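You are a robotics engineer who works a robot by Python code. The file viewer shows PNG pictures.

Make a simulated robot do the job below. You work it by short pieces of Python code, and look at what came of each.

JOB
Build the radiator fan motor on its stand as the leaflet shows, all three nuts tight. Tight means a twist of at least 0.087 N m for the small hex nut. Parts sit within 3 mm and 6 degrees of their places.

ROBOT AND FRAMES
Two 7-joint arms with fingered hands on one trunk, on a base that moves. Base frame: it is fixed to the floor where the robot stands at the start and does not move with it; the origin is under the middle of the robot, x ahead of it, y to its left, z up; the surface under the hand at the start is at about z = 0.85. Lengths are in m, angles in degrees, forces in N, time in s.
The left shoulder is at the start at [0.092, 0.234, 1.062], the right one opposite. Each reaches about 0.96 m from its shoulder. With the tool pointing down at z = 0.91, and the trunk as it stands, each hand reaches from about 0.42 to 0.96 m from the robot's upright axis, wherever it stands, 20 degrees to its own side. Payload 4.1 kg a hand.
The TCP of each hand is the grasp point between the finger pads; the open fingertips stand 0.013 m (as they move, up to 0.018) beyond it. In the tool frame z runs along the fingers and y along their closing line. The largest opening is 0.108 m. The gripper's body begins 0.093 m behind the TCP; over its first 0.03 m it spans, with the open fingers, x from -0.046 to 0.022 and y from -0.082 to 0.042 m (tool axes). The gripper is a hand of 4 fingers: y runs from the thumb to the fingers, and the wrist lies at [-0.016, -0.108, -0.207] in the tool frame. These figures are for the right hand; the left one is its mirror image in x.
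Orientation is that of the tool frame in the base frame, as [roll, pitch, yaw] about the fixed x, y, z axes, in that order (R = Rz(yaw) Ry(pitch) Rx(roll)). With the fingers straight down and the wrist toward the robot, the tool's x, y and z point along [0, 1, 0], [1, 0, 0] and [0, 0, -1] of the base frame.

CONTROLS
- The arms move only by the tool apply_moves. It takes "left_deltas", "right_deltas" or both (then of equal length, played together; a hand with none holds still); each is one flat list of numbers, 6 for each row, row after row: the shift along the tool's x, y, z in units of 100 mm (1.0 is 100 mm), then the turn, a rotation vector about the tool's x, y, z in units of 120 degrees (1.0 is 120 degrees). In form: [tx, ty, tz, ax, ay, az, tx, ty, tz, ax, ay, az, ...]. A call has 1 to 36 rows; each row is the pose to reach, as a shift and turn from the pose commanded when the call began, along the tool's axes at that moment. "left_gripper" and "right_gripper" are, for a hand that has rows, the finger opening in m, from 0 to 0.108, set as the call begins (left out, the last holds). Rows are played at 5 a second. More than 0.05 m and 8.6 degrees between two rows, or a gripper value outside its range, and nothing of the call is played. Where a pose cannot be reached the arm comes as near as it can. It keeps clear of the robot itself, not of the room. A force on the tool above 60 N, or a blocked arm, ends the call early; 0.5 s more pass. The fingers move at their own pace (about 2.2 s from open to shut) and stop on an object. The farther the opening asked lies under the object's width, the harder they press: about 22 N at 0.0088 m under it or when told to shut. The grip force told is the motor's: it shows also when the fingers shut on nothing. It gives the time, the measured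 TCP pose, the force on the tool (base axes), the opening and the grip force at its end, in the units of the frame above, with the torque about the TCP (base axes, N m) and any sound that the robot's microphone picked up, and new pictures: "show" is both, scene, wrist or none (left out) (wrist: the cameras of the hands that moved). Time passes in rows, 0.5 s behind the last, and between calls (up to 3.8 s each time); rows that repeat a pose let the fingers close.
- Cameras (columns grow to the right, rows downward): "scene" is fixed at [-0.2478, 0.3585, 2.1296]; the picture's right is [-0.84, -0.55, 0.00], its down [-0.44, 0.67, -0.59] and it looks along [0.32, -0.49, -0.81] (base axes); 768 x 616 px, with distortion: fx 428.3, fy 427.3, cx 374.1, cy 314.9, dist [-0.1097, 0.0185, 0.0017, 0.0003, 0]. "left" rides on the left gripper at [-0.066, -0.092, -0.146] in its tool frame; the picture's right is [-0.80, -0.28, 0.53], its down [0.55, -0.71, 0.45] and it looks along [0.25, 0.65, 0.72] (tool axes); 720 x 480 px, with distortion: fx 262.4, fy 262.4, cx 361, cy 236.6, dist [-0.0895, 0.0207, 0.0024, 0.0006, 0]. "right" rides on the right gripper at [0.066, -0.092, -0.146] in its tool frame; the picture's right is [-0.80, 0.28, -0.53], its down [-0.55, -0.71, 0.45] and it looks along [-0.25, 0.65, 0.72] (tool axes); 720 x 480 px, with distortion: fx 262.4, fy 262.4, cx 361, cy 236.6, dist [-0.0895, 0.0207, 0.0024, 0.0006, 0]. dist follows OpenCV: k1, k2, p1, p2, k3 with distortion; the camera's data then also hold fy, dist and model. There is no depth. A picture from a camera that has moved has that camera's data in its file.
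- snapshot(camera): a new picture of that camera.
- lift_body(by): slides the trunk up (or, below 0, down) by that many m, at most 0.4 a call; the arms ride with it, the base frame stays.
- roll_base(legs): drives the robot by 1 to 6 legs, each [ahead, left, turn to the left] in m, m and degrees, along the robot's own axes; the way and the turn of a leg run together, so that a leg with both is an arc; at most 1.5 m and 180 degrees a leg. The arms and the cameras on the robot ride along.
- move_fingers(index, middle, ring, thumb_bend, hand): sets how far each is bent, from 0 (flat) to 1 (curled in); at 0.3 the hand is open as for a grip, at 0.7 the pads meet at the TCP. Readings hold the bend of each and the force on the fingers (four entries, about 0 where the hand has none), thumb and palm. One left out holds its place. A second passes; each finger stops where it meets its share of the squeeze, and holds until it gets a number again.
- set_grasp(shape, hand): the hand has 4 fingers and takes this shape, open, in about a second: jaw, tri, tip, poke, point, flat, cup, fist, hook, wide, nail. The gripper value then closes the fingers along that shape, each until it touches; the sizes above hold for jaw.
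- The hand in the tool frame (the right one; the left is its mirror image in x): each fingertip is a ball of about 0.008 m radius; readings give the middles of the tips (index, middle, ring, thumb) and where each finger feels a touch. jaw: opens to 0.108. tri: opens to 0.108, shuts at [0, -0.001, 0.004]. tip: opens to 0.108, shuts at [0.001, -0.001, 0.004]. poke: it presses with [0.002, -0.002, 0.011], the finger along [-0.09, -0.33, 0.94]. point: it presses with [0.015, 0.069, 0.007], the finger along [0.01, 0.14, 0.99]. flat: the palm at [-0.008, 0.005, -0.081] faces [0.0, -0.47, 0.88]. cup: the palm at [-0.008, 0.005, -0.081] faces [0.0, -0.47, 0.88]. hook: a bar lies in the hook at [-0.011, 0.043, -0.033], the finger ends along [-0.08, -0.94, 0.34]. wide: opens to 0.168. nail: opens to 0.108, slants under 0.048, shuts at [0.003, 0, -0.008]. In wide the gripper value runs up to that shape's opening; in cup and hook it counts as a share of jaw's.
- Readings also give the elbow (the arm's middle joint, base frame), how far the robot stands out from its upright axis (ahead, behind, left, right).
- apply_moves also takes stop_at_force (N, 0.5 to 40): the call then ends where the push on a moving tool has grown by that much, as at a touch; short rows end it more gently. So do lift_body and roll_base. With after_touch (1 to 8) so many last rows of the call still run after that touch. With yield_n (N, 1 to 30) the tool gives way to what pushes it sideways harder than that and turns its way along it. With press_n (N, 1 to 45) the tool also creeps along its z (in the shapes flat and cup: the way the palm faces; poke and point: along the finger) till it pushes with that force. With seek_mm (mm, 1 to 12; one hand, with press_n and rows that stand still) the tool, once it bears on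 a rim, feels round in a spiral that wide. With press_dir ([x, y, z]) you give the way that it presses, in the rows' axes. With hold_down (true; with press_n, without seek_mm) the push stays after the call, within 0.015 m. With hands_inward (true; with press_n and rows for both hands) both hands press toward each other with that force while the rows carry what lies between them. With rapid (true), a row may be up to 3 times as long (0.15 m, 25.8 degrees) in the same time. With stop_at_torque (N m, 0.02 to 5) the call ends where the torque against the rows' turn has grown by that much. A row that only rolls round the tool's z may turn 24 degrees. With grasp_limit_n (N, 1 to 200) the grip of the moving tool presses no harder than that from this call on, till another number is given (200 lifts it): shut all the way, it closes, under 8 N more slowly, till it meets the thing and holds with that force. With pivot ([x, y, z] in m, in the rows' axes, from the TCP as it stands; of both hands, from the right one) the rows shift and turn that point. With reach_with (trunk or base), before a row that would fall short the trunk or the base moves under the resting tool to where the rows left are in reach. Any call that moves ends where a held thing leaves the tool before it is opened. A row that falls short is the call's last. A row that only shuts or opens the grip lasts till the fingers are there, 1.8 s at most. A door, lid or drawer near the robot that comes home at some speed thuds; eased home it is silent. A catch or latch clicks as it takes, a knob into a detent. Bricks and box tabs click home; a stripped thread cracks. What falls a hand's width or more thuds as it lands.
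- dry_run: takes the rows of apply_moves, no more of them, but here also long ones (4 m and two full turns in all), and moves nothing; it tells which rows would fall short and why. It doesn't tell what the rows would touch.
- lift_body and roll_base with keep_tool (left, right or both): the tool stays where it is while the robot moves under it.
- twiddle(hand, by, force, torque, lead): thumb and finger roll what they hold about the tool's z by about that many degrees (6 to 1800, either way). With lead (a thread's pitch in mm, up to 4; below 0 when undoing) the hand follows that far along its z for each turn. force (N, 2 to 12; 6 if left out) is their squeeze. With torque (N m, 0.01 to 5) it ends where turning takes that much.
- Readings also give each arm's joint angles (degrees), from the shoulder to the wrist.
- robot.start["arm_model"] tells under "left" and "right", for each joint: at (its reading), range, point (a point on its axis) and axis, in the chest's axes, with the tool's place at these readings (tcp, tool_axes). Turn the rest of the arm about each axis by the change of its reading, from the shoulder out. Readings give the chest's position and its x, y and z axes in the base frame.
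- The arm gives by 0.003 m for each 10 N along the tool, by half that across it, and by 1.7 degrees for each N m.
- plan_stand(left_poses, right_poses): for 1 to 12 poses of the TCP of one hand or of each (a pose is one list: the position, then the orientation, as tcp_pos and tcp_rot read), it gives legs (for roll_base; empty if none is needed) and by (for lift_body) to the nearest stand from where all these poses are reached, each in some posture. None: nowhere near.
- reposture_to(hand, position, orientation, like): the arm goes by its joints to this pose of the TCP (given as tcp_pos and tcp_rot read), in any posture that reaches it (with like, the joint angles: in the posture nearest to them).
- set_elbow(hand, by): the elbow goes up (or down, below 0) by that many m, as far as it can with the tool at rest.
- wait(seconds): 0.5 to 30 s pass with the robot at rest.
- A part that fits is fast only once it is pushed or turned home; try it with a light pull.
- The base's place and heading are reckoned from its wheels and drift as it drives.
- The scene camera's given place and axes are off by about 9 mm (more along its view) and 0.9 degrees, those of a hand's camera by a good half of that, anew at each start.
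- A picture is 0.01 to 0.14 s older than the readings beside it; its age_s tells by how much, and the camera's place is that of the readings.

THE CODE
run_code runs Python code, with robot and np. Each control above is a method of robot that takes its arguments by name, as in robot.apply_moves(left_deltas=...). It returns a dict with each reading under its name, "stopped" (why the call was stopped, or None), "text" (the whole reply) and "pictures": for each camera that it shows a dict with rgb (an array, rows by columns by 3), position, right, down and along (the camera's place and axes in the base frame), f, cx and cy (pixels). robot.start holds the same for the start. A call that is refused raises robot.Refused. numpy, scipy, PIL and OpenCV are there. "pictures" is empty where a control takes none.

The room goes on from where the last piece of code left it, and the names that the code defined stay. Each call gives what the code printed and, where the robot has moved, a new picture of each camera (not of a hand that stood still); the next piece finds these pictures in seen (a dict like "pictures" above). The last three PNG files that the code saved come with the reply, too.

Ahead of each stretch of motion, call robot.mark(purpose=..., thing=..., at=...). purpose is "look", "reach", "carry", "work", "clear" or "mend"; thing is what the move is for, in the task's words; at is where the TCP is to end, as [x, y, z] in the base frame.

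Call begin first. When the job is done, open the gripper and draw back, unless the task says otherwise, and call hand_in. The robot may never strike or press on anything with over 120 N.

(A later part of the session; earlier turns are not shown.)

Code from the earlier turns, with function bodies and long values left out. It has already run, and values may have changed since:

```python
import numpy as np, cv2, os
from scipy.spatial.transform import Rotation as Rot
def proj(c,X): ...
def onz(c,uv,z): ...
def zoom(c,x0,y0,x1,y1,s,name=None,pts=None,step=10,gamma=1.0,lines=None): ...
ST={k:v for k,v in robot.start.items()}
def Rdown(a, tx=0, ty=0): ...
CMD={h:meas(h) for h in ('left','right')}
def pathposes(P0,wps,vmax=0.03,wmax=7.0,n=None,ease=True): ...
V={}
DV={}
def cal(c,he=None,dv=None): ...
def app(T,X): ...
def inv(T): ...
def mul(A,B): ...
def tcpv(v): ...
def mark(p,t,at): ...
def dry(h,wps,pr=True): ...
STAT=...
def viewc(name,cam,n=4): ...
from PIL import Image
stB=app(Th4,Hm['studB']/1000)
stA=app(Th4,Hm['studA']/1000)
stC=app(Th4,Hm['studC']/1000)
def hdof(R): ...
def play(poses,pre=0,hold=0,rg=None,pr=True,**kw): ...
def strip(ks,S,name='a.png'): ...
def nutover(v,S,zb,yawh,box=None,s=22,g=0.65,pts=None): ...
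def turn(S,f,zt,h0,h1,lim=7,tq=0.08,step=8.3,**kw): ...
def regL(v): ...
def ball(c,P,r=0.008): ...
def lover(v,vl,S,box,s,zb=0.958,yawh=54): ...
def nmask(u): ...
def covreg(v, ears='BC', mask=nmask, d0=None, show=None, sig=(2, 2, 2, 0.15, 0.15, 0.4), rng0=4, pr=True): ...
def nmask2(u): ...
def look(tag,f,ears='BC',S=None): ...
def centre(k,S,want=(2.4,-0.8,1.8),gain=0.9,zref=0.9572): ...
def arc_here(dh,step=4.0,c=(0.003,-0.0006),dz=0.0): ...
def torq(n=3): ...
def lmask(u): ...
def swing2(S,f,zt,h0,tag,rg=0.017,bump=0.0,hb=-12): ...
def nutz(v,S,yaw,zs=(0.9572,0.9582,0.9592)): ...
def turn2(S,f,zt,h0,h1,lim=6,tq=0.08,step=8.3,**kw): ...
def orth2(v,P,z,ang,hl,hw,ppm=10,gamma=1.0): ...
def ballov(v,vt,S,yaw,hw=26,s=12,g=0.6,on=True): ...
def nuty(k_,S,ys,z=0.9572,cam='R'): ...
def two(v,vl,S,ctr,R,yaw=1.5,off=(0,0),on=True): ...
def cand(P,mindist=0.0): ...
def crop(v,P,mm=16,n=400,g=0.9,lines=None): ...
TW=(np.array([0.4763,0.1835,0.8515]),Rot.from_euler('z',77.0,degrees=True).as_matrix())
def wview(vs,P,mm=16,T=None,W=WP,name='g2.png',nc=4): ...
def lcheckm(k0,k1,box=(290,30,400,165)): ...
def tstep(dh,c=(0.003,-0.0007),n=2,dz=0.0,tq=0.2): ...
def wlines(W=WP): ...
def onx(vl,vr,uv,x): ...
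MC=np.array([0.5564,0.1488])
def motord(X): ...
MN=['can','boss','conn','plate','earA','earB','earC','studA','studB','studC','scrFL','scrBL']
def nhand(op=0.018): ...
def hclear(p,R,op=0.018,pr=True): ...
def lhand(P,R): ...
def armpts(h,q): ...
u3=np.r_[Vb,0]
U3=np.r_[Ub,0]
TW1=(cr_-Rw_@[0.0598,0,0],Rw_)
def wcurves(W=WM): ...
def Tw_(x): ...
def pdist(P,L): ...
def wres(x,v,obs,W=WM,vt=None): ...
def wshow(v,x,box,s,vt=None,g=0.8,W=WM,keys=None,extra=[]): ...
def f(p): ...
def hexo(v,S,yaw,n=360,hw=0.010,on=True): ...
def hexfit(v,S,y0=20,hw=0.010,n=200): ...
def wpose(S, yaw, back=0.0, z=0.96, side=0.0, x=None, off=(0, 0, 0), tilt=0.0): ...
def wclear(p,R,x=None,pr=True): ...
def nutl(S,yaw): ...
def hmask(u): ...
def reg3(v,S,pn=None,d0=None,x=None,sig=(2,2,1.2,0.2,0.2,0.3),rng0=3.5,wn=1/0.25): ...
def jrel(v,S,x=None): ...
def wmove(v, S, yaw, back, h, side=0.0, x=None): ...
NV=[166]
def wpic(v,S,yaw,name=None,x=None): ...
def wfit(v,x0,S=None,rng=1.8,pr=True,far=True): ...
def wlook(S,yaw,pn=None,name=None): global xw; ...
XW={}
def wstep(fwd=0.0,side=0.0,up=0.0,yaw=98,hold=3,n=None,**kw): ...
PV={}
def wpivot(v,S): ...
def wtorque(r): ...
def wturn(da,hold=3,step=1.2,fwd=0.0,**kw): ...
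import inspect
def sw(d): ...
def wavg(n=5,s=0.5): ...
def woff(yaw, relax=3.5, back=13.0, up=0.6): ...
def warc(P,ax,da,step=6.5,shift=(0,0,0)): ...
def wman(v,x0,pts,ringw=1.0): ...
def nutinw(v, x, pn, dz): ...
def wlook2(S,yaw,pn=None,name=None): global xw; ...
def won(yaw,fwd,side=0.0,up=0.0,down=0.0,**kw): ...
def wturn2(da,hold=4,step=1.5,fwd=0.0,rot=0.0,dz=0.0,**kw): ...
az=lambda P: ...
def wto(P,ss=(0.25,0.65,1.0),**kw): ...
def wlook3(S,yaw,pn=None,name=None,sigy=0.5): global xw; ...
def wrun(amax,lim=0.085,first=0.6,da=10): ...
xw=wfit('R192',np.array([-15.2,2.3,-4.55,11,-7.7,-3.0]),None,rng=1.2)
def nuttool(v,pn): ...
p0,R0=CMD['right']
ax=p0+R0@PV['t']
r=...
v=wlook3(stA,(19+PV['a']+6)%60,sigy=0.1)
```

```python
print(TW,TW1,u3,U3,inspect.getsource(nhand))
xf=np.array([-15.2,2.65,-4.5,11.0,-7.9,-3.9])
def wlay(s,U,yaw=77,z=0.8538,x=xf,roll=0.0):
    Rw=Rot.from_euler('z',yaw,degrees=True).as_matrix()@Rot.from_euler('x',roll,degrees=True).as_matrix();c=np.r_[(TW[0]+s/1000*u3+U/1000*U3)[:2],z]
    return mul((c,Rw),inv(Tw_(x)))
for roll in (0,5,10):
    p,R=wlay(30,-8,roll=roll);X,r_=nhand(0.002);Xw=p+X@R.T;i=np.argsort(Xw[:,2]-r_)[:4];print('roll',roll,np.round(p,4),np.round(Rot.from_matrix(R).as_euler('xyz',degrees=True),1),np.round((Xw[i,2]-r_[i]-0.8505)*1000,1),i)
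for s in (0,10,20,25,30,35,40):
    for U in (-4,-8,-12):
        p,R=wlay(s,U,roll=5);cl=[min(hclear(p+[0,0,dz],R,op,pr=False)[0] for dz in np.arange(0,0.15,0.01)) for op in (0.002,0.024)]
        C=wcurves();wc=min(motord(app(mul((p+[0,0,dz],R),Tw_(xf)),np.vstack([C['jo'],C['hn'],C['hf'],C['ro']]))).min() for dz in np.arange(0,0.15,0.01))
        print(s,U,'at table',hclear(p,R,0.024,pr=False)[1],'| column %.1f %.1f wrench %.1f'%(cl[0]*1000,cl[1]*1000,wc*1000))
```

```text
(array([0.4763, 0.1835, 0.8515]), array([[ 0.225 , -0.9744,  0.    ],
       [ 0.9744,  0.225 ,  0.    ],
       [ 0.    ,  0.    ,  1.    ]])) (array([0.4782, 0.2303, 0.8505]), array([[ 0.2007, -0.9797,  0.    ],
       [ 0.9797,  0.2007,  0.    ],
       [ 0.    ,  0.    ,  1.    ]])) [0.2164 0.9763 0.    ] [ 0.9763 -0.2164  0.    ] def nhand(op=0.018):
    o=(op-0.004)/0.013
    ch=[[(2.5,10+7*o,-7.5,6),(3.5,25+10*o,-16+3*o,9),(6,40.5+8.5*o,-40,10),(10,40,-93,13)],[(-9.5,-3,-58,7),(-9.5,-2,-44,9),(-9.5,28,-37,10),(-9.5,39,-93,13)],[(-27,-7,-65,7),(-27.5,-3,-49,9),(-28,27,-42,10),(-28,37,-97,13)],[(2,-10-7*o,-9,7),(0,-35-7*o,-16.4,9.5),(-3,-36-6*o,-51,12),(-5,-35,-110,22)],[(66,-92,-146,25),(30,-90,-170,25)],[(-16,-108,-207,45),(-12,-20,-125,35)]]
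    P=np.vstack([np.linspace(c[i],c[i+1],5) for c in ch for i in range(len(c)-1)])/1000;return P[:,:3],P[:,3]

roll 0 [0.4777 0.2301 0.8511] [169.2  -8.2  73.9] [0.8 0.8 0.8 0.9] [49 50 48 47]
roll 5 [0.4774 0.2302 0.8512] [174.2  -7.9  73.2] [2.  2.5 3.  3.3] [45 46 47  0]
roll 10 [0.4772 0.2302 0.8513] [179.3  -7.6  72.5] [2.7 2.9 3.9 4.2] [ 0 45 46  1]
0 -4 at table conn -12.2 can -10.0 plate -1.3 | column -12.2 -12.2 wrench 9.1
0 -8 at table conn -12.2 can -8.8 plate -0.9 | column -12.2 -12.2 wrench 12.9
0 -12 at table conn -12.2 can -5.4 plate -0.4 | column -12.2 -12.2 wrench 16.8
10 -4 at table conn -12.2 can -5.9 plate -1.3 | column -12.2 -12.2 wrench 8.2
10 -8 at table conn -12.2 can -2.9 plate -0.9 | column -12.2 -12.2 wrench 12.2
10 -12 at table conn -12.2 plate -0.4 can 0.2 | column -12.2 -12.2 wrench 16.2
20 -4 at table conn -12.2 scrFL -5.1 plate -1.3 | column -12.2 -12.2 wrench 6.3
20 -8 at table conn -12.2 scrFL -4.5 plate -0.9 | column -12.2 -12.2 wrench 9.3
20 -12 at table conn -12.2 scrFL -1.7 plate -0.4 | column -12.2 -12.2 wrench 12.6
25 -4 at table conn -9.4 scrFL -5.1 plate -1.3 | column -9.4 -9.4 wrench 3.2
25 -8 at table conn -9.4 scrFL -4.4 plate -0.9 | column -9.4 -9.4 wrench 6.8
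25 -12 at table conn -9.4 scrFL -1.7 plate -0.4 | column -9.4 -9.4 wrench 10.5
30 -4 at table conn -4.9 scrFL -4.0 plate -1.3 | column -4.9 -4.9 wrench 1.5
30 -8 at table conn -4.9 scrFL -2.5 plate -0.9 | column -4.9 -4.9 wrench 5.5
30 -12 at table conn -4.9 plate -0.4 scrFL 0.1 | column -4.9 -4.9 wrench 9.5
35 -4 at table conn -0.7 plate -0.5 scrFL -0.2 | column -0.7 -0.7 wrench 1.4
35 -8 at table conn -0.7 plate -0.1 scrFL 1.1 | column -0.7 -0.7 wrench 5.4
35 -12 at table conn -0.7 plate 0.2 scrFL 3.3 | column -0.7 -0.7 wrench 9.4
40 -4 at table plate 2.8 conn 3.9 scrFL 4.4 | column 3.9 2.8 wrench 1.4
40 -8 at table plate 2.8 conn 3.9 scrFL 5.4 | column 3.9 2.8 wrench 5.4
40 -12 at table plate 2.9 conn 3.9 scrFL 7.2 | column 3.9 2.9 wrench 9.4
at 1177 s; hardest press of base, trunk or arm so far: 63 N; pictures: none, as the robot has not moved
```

```python
res=[]
ends=np.array([[-0.07,0,0],[0.067,0,0],[0,0,0]])
for roll in (6,11):
  for yaw in (70,77,84,91):
    for s in range(24,47,2):
        for U in (-4,-8,-12,-16):
            p,R=wlay(s,U,yaw=yaw,roll=roll);X,r_=nhand(0.020);Xw=p+X@R.T
            D=motord(Xw)-r_;D[MN.index('conn')]-=0.0023
            cl=D.min();col=min((motord(Xw+[0,0,dz])-r_).min()-0.0023 for dz in (0.01,0.02,0.03,0.045,0.06))
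            T=mul((p,R),Tw_(xf));dm=np.linalg.norm((app(T,ends)-app(TW,ends))[:,:2],axis=1)
            C=wcurves();Xc=app(T,np.vstack([C['jo'],C['ro']]));edge=(Xc@U3).min()-0.399
            if cl>0.003: res.append((round(dm[2]*1000,1),round(dm.max()*1000,1),roll,yaw,s,U,round(cl*1000,1),round(col*1000,1),round(edge*1000,1)))
res.sort(key=lambda a:a[1])
for a in res[:25]: print(a)
```

```text
(np.float64(40.2), np.float64(41.4), 6, 84, 40, -4, np.float64(4.3), np.float64(2.0), np.float64(8.3))
(np.float64(36.9), np.float64(41.9), 6, 91, 36, -8, np.float64(4.0), np.float64(2.9), np.float64(-2.9))
(np.float64(42.2), np.float64(42.2), 6, 77, 42, -4, np.float64(3.3), np.float64(3.6), np.float64(12.2))
(np.float64(40.8), np.float64(42.7), 6, 84, 40, -8, np.float64(4.5), np.float64(5.6), np.float64(4.3))
(np.float64(42.8), np.float64(42.8), 6, 77, 42, -8, np.float64(3.3), np.float64(5.4), np.float64(8.2))
(np.float64(42.2), np.float64(43.3), 6, 84, 42, -4, np.float64(5.3), np.float64(3.0), np.float64(8.3))
(np.float64(38.8), np.float64(43.5), 6, 91, 38, -8, np.float64(6.0), np.float64(3.8), np.float64(-2.9))
(np.float64(43.7), np.float64(43.7), 6, 77, 42, -12, np.float64(3.3), np.float64(5.4), np.float64(4.2))
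(np.float64(40.2), np.float64(43.9), 6, 91, 40, -4, np.float64(3.6), np.float64(1.3), np.float64(1.1))
(np.float64(44.2), np.float64(44.2), 6, 77, 44, -4, np.float64(5.3), np.float64(4.9), np.float64(12.2))
(np.float64(37.9), np.float64(44.3), 6, 91, 36, -12, np.float64(4.0), np.float64(5.8), np.float64(-6.9))
(np.float64(41.8), np.float64(44.4), 6, 84, 40, -12, np.float64(4.5), np.float64(6.4), np.float64(0.3))
(np.float64(41.8), np.float64(44.4), 11, 84, 40, -12, np.float64(4.8), np.float64(2.5), np.float64(0.7))
(np.float64(42.8), np.float64(44.6), 6, 84, 42, -8, np.float64(6.4), np.float64(6.5), np.float64(4.3))
(np.float64(44.7), np.float64(44.7), 6, 77, 44, -8, np.float64(5.3), np.float64(7.4), np.float64(8.2))
(np.float64(44.7), np.float64(44.7), 11, 77, 44, -8, np.float64(4.0), np.float64(1.7), np.float64(8.5))
(np.float64(44.9), np.float64(44.9), 6, 77, 42, -16, np.float64(3.3), np.float64(5.4), np.float64(0.2))
(np.float64(44.2), np.float64(45.2), 6, 84, 44, -4, np.float64(6.3), np.float64(4.0), np.float64(8.3))
(np.float64(40.8), np.float64(45.2), 6, 91, 40, -8, np.float64(7.1), np.float64(4.8), np.float64(-2.9))
(np.float64(37.6), np.float64(45.5), 11, 91, 34, -16, np.float64(3.4), np.float64(3.1), np.float64(-10.5))
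(np.float64(45.6), np.float64(45.6), 6, 77, 44, -12, np.float64(5.3), np.float64(7.4), np.float64(4.2))
(np.float64(45.6), np.float64(45.6), 11, 77, 44, -12, np.float64(4.7), np.float64(5.3), np.float64(4.5))
(np.float64(42.2), np.float64(45.8), 6, 91, 42, -4, np.float64(4.7), np.float64(2.4), np.float64(1.1))
(np.float64(39.8), np.float64(45.9), 6, 91, 38, -12, np.float64(6.0), np.float64(7.4), np.float64(-6.9))
(np.float64(39.8), np.float64(45.9), 11, 91, 38, -12, np.float64(3.8), np.float64(1.5), np.float64(-6.5))
at 1177 s; hardest press of base, trunk or arm so far: 63 N; pictures: none, as the robot has not moved
```

```python
def xwith(roll,pitch,x=xf):
    y=x.copy();y[3]=roll;y[4]=pitch;y[:3]+=(app(Tw_(x),np.array([0.018,0,0]))-app(Tw_(y),np.array([0.018,0,0])))*1000;return y
res=[]
for pitch in (-8,-4,0):
 for roll in (9,5,1):
  y=xwith(roll,pitch)
  for yaw in (77,84):
    for s in range(24,45,2):
        for U in (-4,-7,-10):
            p,R=wlay(s,U,yaw=yaw,x=y);X,r_=nhand(0.020);Xw=p+X@R.T
            D=motord(Xw)-r_;D[MN.index('conn')]-=0.0023
            cl=D.min();col=min((motord(Xw+[0,0,dz])-r_).min()-0.001 for dz in (0.01,0.02,0.03,0.045,0.06))
            T=mul((p,R),Tw_(y));dm=np.linalg.norm((app(T,ends)-app(TW,ends))[:,:2],axis=1)
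            C=wcurves();Xc=app(T,np.vstack([C['jo'],C['ro']]));edge=(Xc@U3).min()-0.399
            if cl>0.003 and col>0.003: res.append([dm[2]*1000,dm.max()*1000,pitch,roll,yaw,s,U,cl*1000,col*1000,edge*1000,(Xw[:,2]-r_).min()*1000-850.5,D.min(1).argmin()])
res.sort(key=lambda a:a[1])
for a in res[:14]: print(np.round(a[:-1],1),MN[a[-1]])
```

```text
[ 29.7  33.    0.    9.   84.   28.  -10.    3.6   6.9   1.9  -0. ] plate
[30.8 33.2  0.   9.  84.  30.  -7.   3.1  8.9  4.9 -0. ] plate
[32.2 33.8  0.   9.  84.  32.  -4.   3.3  9.8  7.9 -0. ] plate
[ 31.6  34.7   0.    9.   84.   30.  -10.    4.1   8.9   1.9  -0. ] plate
[32.8 35.  -4.   9.  84.  32.  -7.   3.1  5.2  4.9 -0.1] conn
[32.8 35.   0.   9.  84.  32.  -7.   3.9 10.9  4.9 -0. ] plate
[ 35.4  35.4   0.    9.   77.   34.  -10.    3.3  10.7   5.9  -0. ] plate
[34.2 35.7 -4.   9.  84.  34.  -4.   3.9  7.2  7.9 -0.1] plate
[34.2 35.7  0.   9.  84.  34.  -4.   4.4 11.   7.9 -0. ] plate
[ 33.5  36.4  -4.    9.   84.   32.  -10.    3.1   5.2   1.9  -0.1] conn
[ 33.5  36.4   0.    9.   84.   32.  -10.    4.9  10.9   1.9  -0. ] plate
[36.7 36.7 -4.   9.  77.  36.  -7.   3.2  6.8  8.9 -0.1] plate
[36.7 36.7  0.   9.  77.  36.  -7.   3.6  9.7  8.9 -0. ] plate
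[34.7 36.8 -4.   9.  84.  34.  -7.   4.5  7.2  4.9 -0.1] plate
at 1177 s; hardest press of base, trunk or arm so far: 63 N; pictures: none, as the robot has not moved
```

```python
y=xwith(7,-1)
Pl=wlay(36,-8,yaw=79,x=y);offc=np.array([0.0012,0.0005,-0.0010]);Pl=(Pl[0]-offc,Pl[1]);print(np.round(Pl[0],4),np.round(Rot.from_matrix(Pl[1]).as_euler('xyz',degrees=True),1))
o1,ax=woff(136.5,relax=5.0,back=13.0,up=1.0)
from scipy.spatial.transform import Slerp
sl=Slerp([0,1],Rot.from_matrix([o1[-1][1],Pl[1]]))
Z=np.array([0,0,1.])
wps=[(o1[-1][0]+[-0.012,0.018,0.002],sl(0.2).as_matrix()),(Pl[0]-0.022*U3+0.010*u3+0.085*Z,sl(0.85).as_matrix()),(Pl[0]-0.010*U3+0.005*u3+0.040*Z,Pl[1]),(Pl[0]+0.016*Z,Pl[1])]
o2=pathposes(o1[-1],wps,0.014,5.5)
print(len(o1),len(o2))
for P in [o1[-1]]+o2: print(np.round(P[0],4),round(hdof(P[1])),hclear(P[0]+offc,P[1],0.004,pr=False)[1],'|',wclear(P[0]+offc,P[1],x=xf))
print(hclear(Pl[0]+offc,Pl[1],0.02,pr=False)[1])
print(dry('right',o2[2::3]+[o2[-1],Pl],pr=False)[:300])
```

```text
[0.477  0.2353 0.8525] [173.   -1.2  75.2]
9 18
[0.4449 0.1585 0.9604] 43 conn 34.3 can 38.5 studA 53.0 | studA 2.8 earA 3.2 zmin 0.9583
[0.4407 0.1627 0.9613] 40 conn 37.9 can 41.5 studA 57.7 | earA 6.2 studA 7.9 zmin 0.9590
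[0.4363 0.1678 0.962 ] 36 conn 41.3 can 44.9 studA 63.1 | earA 12.9 can 14.4 zmin 0.9594
[0.4332 0.1739 0.9624] 33 conn 43.5 can 47.8 studA 68.3 | can 19.4 earA 19.9 zmin 0.9595
[0.4331 0.1814 0.9622] 28 conn 44.2 can 49.0 studA 72.7 | can 22.0 earA 25.6 zmin 0.9590
[0.4346 0.1915 0.9613] 24 conn 45.3 can 49.4 studB 73.7 | can 23.3 conn 25.3 zmin 0.9576
[0.4372 0.2034 0.9594] 19 conn 47.6 can 49.4 studB 69.7 | conn 22.5 can 24.0 zmin 0.9552
[0.4408 0.2163 0.9565] 14 can 49.5 conn 50.3 studB 65.9 | conn 18.4 can 25.2 zmin 0.9519
[0.4451 0.2289 0.9528] 9 can 49.8 conn 49.9 studB 62.9 | conn 15.6 can 27.5 zmin 0.9476
[0.4496 0.2395 0.9483] 4 conn 50.1 can 50.1 studB 59.8 | conn 13.4 can 30.7 zmin 0.9425
[0.4539 0.247  0.9432] -1 conn 49.6 can 49.7 studB 57.1 | conn 12.7 can 34.6 zmin 0.9368
[0.4575 0.2499 0.9377] -6 conn 46.8 can 47.7 earB 52.6 | conn 14.3 can 38.3 zmin 0.9307
[0.4604 0.2491 0.9291] -9 conn 40.1 can 42.9 earB 46.3 | conn 14.1 can 38.6 zmin 0.9218
[0.463  0.2471 0.9165] -11 conn 31.1 can 38.3 earB 40.1 | conn 14.1 can 38.6 zmin 0.9089
[0.4656 0.2446 0.9033] -13 conn 24.2 can 33.9 earB 35.8 | conn 13.9 can 38.4 zmin 0.8954
[0.4684 0.2423 0.8921] -15 conn 20.9 can 29.6 earB 31.6 | conn 14.6 can 37.9 zmin 0.8840
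[0.4714 0.24   0.883 ] -15 conn 17.6 can 25.4 earB 27.8 | conn 17.9 can 34.5 zmin 0.8749
[0.4743 0.2375 0.8751] -15 conn 15.2 can 20.1 earB 24.6 | conn 23.6 can 31.3 zmin 0.8670
[0.477  0.2353 0.8685] -15 conn 13.0 can 16.6 earB 21.7 | can 28.4 plate 28.8 zmin 0.8604
plate 3.3 scrFL 6.7 conn 12.0
every row is in reach
at 1177 s; hardest press of base, trunk or arm so far: 63 N; pictures: scene
```

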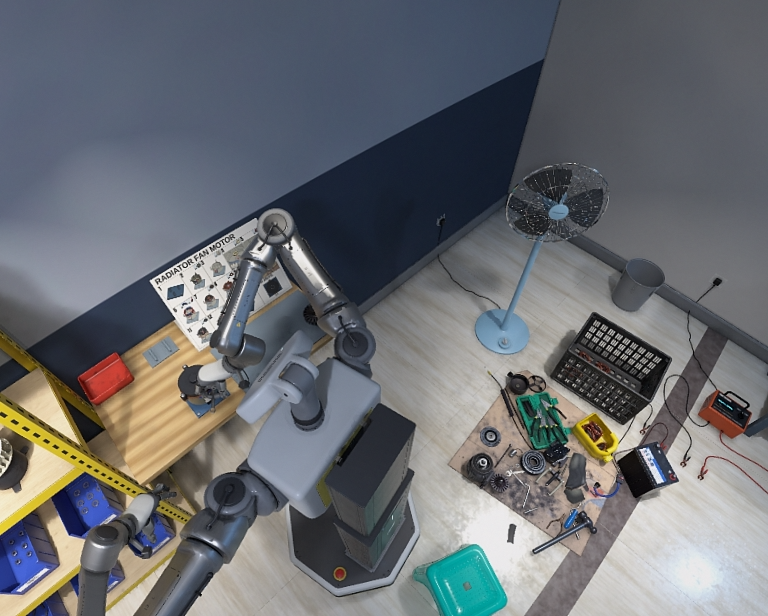

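```python
mark('carry','wrench back to its place on the bench',Pl[0])
r=play(o1,stop_at_force=5.5,pr=False);print(r['stopped'],r['right_force'])
if not r['stopped']:
    r=play(o2,hold=2);print(ST['right_joint angles'])
    NV[0]+=1;v='R%d'%NV[0];viewc(v,'right',8);DV[v]=np.array([1.0,0.3,-0.8,0.2,-0.8,-0.05]);print(v)
    c=cal(v);ims=[]
    for k in ('scrFL','scrFR'):
        u=np.array(proj(c,STAT[k])).ravel();print(k,u)
    x=wfit(v,xf,None,rng=1.3);XW[v]=x;T=mul(tcpv(v),Tw_(x));print(np.round(T[0],4),np.round(Rot.from_matrix(T[1]).as_euler('ZYX',degrees=True),1))
    Image.fromarray(wshow(v,x,(280,200,560,400),6,keys=['jo','ro','ri','hn','hf'],g=0.7)).save('a.png')
```

```text
None [-0.1, 0.7, -0.7]
t 1183.6 hd -15.0 z 0.8674 op 0.0000 g 9.8 F [-0.06, 0.03, -0.69] T [0.03, -0.02, 0.0] tips [[3.9, 8.5, -7.0], [2.2, -8.5, -8.2]] touch [[2.4, 7.9, 0.9], [1.6, -3.3, -0.6]]  
[104.4, 8.7, -94.4, 105.5, -118.3, 94.3, -43.2]
R195
scrFL [386.1205 253.5638]
scrFR [473.7575 308.2347]
ro n27 0.07/0.22; ri n58 -0.07/0.23; jn n12 0.21/0.08; jv1 n12 0.01/0.06; job n7 0.36/0.14; rb n18 0.08/0.18; 
 wrench [-15.15   3.    -4.39  11.99  -7.89  -4.4 ] jaw [-76.64   9.8  -12.12]
[0.4764 0.2202 0.872 ] [79.3  6.4  4.5]
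at 1184 s; hardest press of base, trunk or arm so far: 63 N; pictures: scene, right, a.png
```

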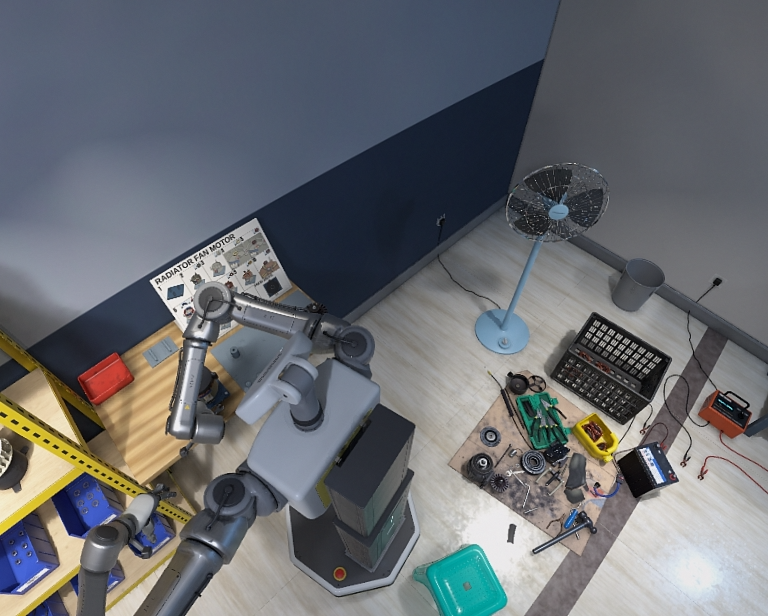

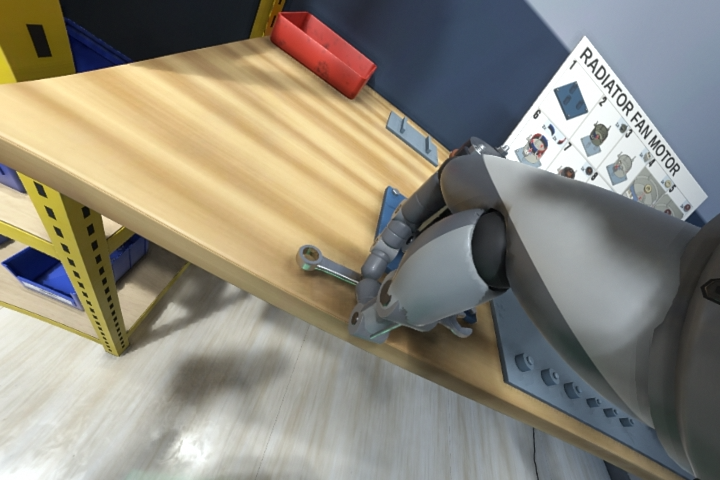

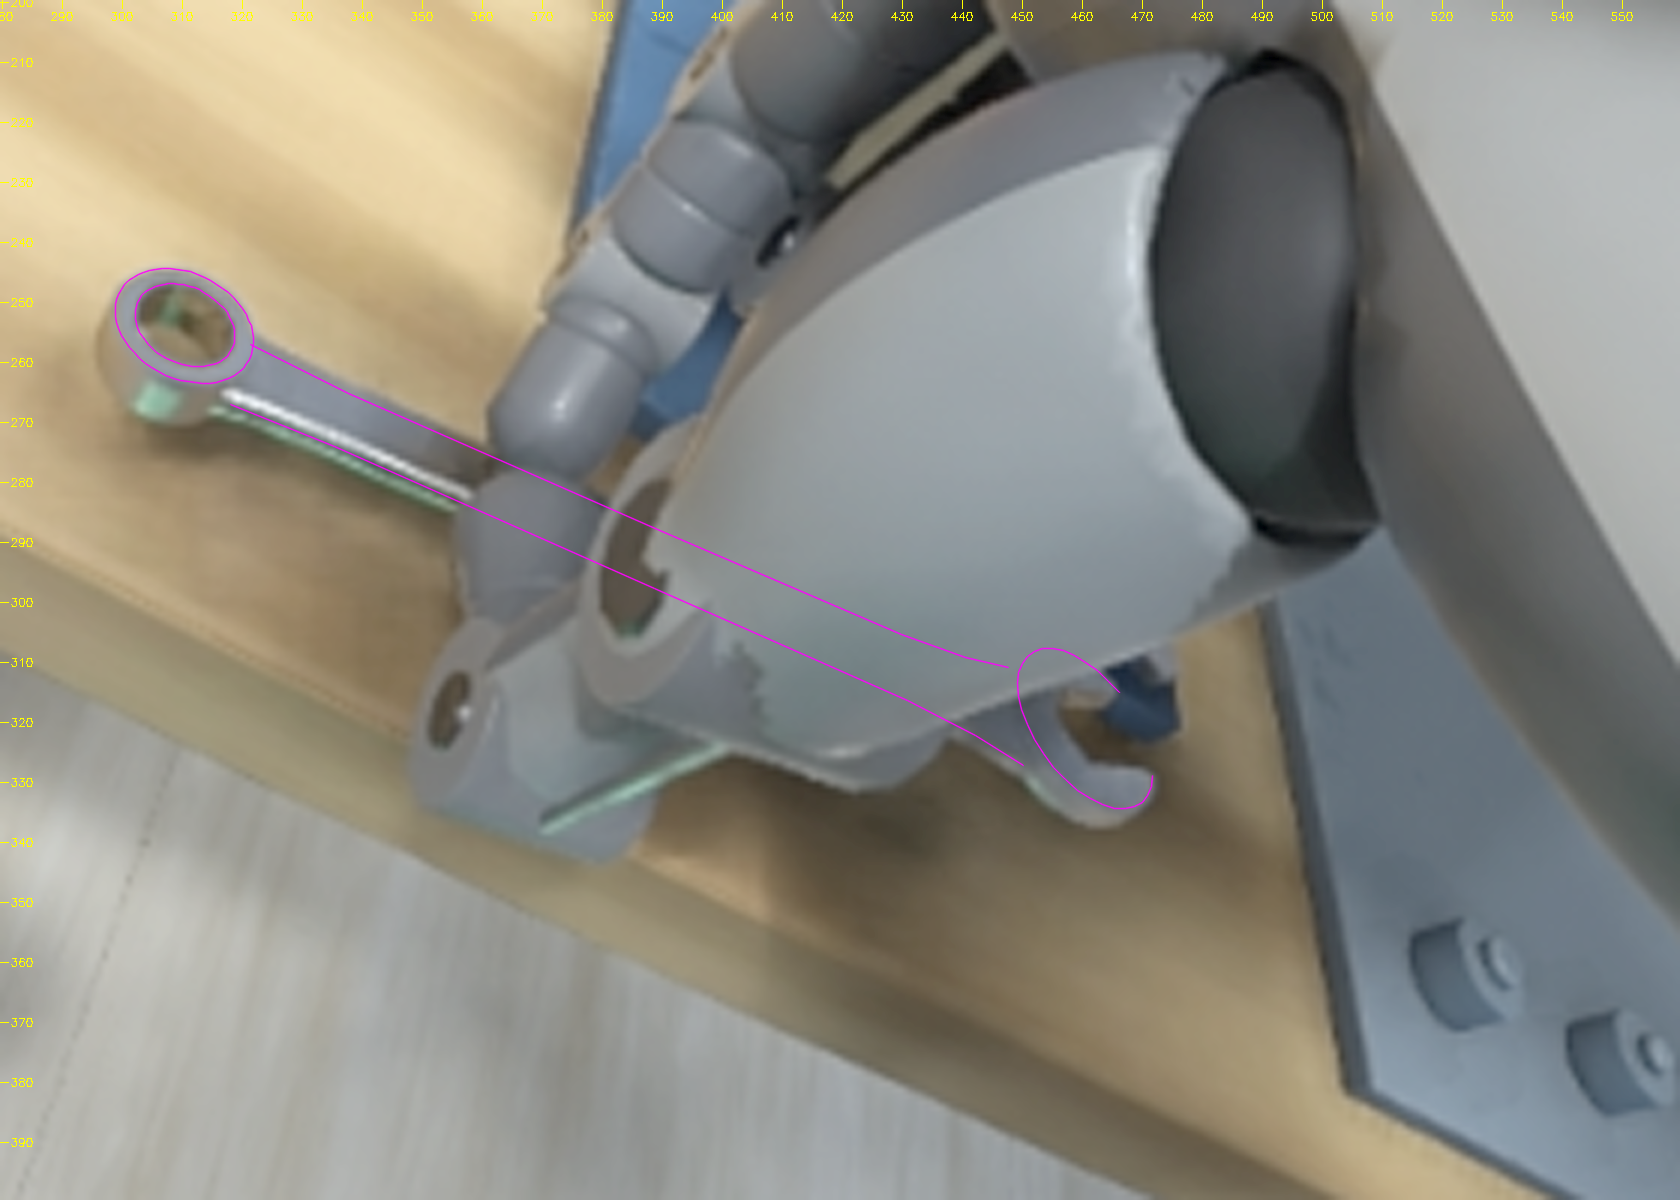

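```python
p,R=CMD['right'];out=[(p-Z*d/1000,R) for d in (3,6,8.5,10.5,12,13.5,15,16,16.8)]
r=play(out,hold=3,stop_at_force=4)
NV[0]+=1;v='R%d'%NV[0];viewc(v,'right',8);DV[v]=DV['R195'].copy()
x=wfit(v,xwith(8,-1.5,XW['R195']),None,rng=2.5);XW[v]=x;T=mul(tcpv(v),Tw_(x));print(np.round(T[0],4),np.round(Rot.from_matrix(T[1]).as_euler('ZYX',degrees=True),1))
Image.fromarray(wshow(v,x,(280,200,560,400),6,keys=['jo','ro','ri','hn','hf'],g=0.7)).save('a.png')
```

```text
t 1186.1 hd -14.9 z 0.8544 op 0.0000 g 10.0 F [-0.5, 0.3, 0.0] T [0.02, 0.0, -0.01] tips [[3.3, 6.1, -8.5], [3.3, -5.4, -8.7]] touch []  stopped in row 10 (right hand): the force on the tool changed by as much as was asked; the commanded pose now lies on the row's line, as far along as the tool got
ro n26 0.20/0.17; ri n61 -0.19/0.18; jv1 n3 0.11/0.29; rb n19 0.14/0.17; 
 wrench [-14.98   2.92  -2.94   7.73  -1.57  -2.95] jaw [-77.15   7.42  -4.26]
[0.4768 0.2208 0.8554] [77.8 -0.1 -0. ]
at 1186 s; hardest press of base, trunk or arm so far: 63 N; pictures: scene, right, a.png
```

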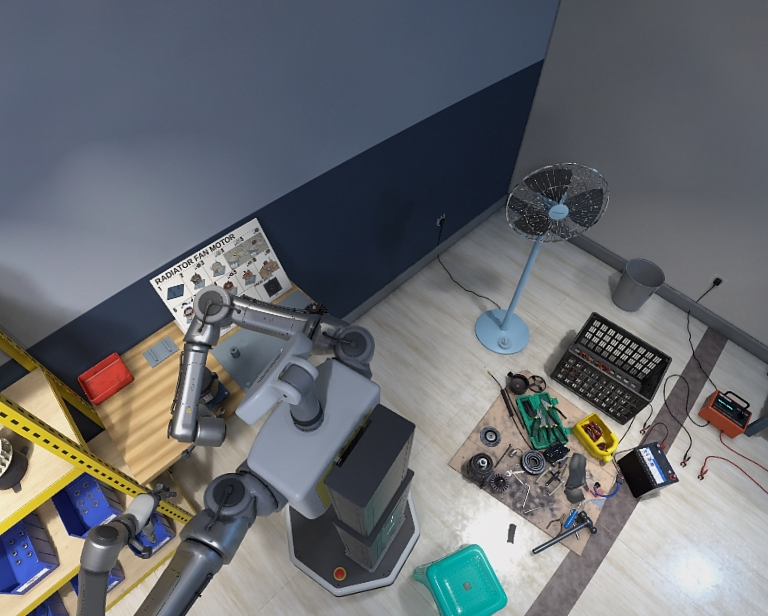

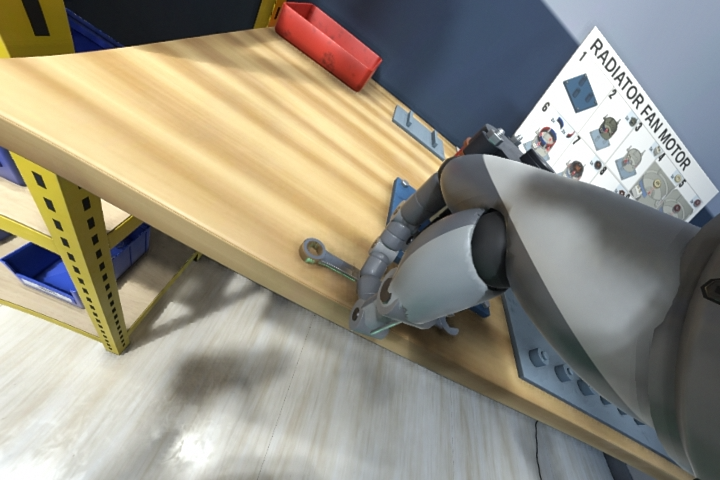

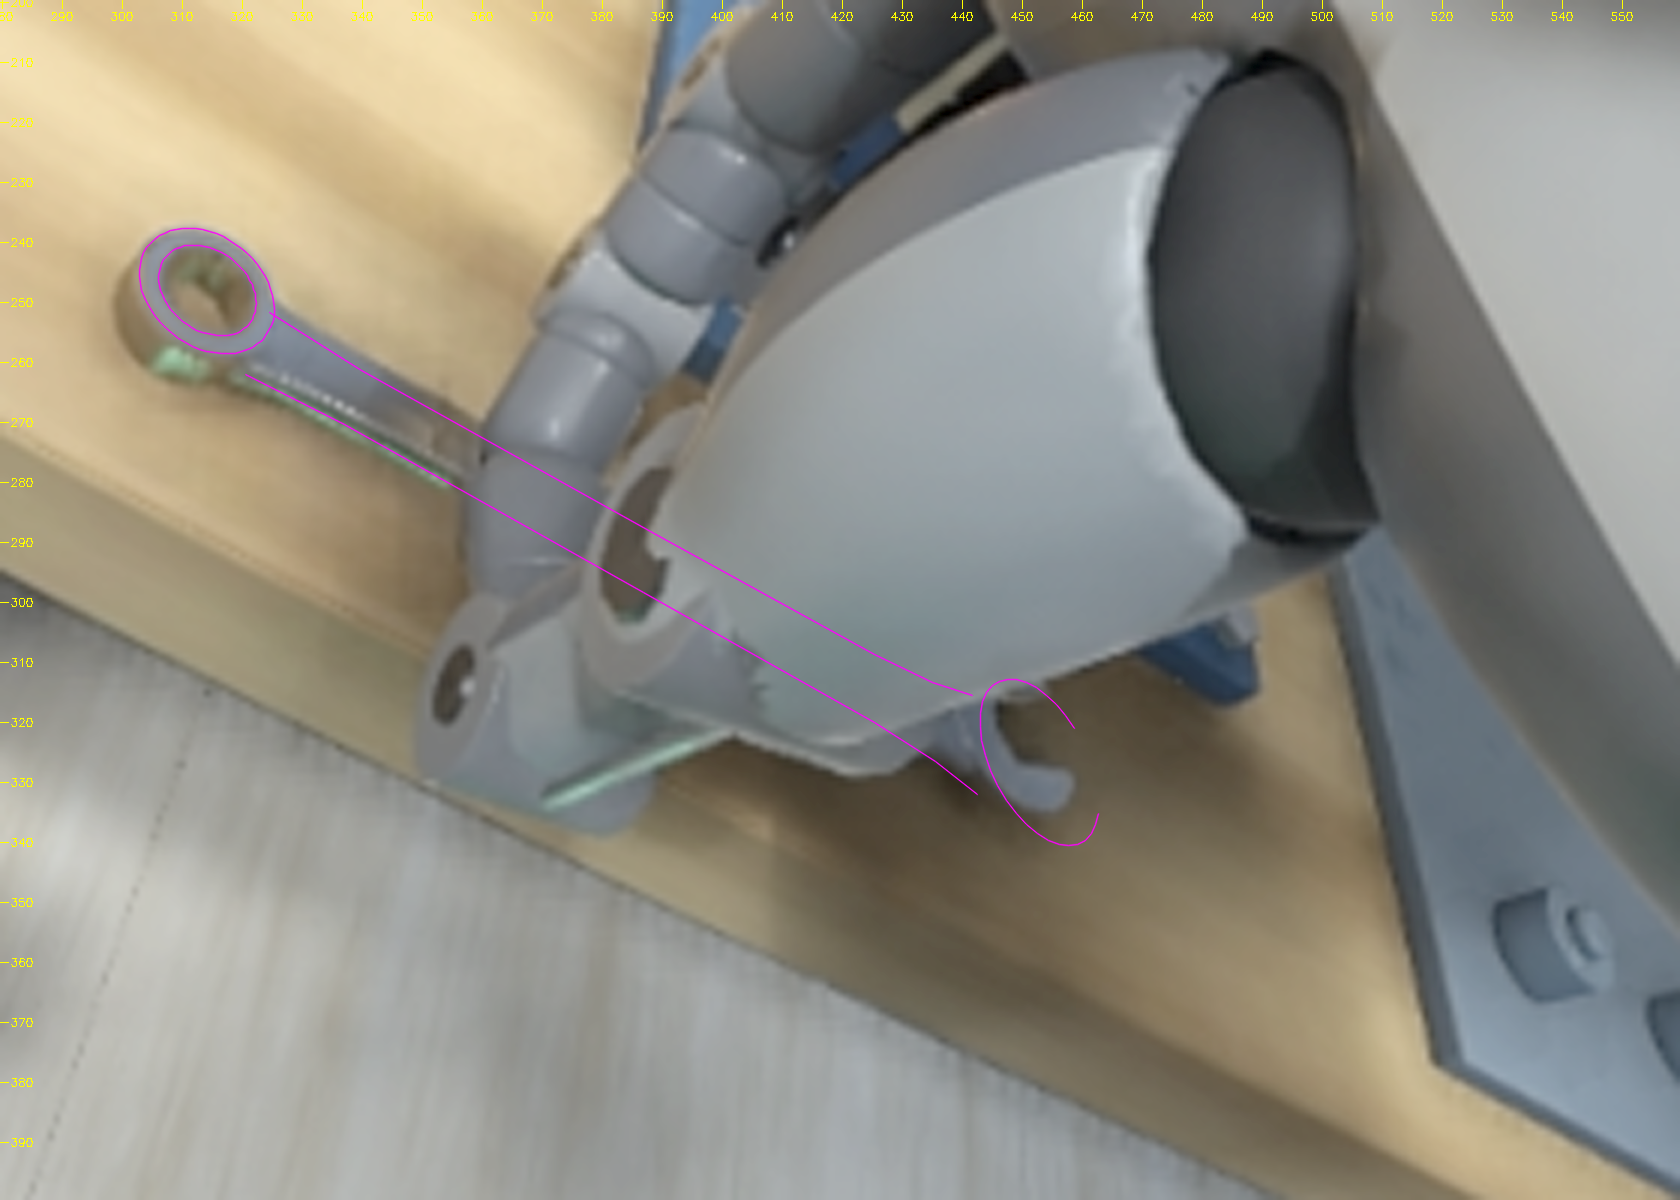

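```python
p,R=CMD['right'];print(p)
c0=cal('R196');t0=tcpv('R196')
def camat(P):
    c=dict(c0);T=mul(P,inv(t0));c['position']=app(T,np.array(c0['position']))
    for k in ('right','down','along'): c[k]=T[1]@np.array(c0[k])
    return c
pts=np.array([np.r_[MC,0.968],stA,stB,stC,STAT['scrFL'],STAT['scrFR'],STAT['scrBL'],[0.489,0.28,0.853],[0.466,0.16,0.853]])
for pos,hd in (((0.42,0.12,1.0),-40),((0.43,0.08,1.0),-30),((0.42,0.06,1.0),-20),((0.40,0.02,1.0),-10),((0.42,0.0,1.0),0),((0.42,-0.03,0.99),10)):
    P=(np.array(pos),Rdown(hd));u=np.array(proj(camat(P),pts));print(pos,hd,np.round(u).astype(int).tolist(),hmask(u).astype(int))
```

```text
[0.4773 0.2357 0.8534]
(0.42, 0.12, 1.0) -40 [[276, 155], [331, 195], [201, 157], [280, 114], [191, 246], [291, 259], [207, 171], [103, 287], [248, 293]] [1 1 1 1 1 1 1 1 1]
(0.43, 0.08, 1.0) -30 [[256, 152], [309, 200], [173, 143], [274, 115], [164, 236], [269, 266], [201, 167], [63, 264], [215, 294]] [1 1 1 1 1 1 1 1 1]
(0.42, 0.06, 1.0) -20 [[263, 135], [306, 186], [188, 115], [288, 108], [170, 207], [264, 252], [219, 152], [75, 215], [206, 269]] [1 1 1 1 1 1 1 1 1]
(0.4, 0.02, 1.0) -10 [[261, 105], [292, 153], [194, 76], [293, 89], [172, 166], [251, 221], [229, 130], [87, 158], [192, 226]] [1 1 1 1 1 1 1 1 1]
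(0.42, 0.0, 1.0) 0 [[268, 107], [289, 155], [208, 73], [305, 97], [180, 158], [246, 221], [244, 132], [103, 141], [187, 218]] [1 1 1 1 1 1 1 1 1]
(0.42, -0.03, 0.99) 10 [[283, 87], [293, 130], [232, 51], [322, 87], [198, 132], [248, 197], [264, 120], [132, 107], [192, 184]] [1 1 1 1 1 1 1 1 1]
at 1186 s; hardest press of base, trunk or arm so far: 63 N; pictures: none, as the robot has not moved
```

```python
p,R=CMD['right'];Pe=(np.array([0.40,0.12,1.02]),Rdown(-30))
w1=[(p+0.010*Z-0.001*U3,R),(p+0.04*Z-0.022*U3+0.005*u3,R),(np.array([0.425,0.235,0.94]),Rdown(-18))]
o1=pathposes((p,R),w1,0.02,6,ease=False);o2=pathposes(o1[-1],[(np.array([0.405,0.2,0.995]),Rdown(-24)),Pe],0.022,6)
for P in o1: print(np.round(P[0],3),hclear(*P,0.016,pr=False)[1])
for i,P in enumerate(o2): print(np.round(P[0],3),hclear(*P,min(0.108,0.016+0.011*(i+1)),pr=False)[1])
t=dry('right',[o1[-1],o2[len(o2)//2],Pe],pr=False);print(t[:200])
if 'every row is in reach' in t and min(hclear(*P,0.016,pr=False)[0] for P in o1)>0.004:
    mark('clear','let go of the wrench and draw back',Pe[0])
    r=play(o1,rg=0.016);r=play(o2,rg=0.108,hold=3)
    NV[0]+=1;v='R%d'%NV[0];viewc(v,'right',16);DV[v]=DV['R195'].copy();print(v)
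    Image.fromarray(zoom(V[v],60,60,400,330,5,gamma=0.7,step=20)).save('a.png')
```

```text
[0.474 0.237 0.87 ] conn 13.1 earB 18.7 can 20.3
[0.464 0.243 0.884] conn 20.3 earB 28.6 can 33.4
[0.454 0.245 0.898] conn 27.0 earB 37.8 studB 41.8
[0.445 0.244 0.912] conn 32.7 earB 43.8 studB 47.3
[0.435 0.241 0.926] conn 41.6 earB 50.6 can 50.9
[0.425 0.235 0.94 ] conn 47.7 can 55.1 earB 59.6
[0.42  0.231 0.952] conn 43.3 can 54.0 studB 60.9
[0.414 0.224 0.967] conn 41.5 can 51.8 studB 65.3
[0.409 0.214 0.982] conn 43.8 can 48.7 earB 69.3
[0.405 0.201 0.994] can 46.9 conn 48.9 boss 73.7
[0.403 0.187 1.003] can 46.0 conn 53.6 studA 66.5
[0.402 0.17  1.011] can 48.2 studA 53.1 earA 57.5
[0.401 0.151 1.016] studA 44.7 earA 51.2 can 52.1
[0.4   0.134 1.019] studA 43.1 earA 50.1 can 56.9
[0.4  0.12 1.02] studA 48.5 earA 54.3 can 63.9
every row is in reach
t 1187.9 hd -17.9 z 0.9376 op 0.0149 g 0.0 F [-0.5, -0.6, -0.4] T [-0.01, -0.02, -0.02] tips [[2.0, 16.0, -6.6], [0.2, -16.1, -9.3]] touch []  
t 1190.3 hd -29.6 z 1.0207 op 0.1038 g 0.1 F [0.2, -0.42, -0.25] T [-0.02, -0.02, -0.02] tips [[-0.2, 57.0, 4.3], [-7.2, -60.8, 1.8]] touch []  
R197
at 1190 s; hardest press of base, trunk or arm so far: 63 N; pictures: scene, right, a.png
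```

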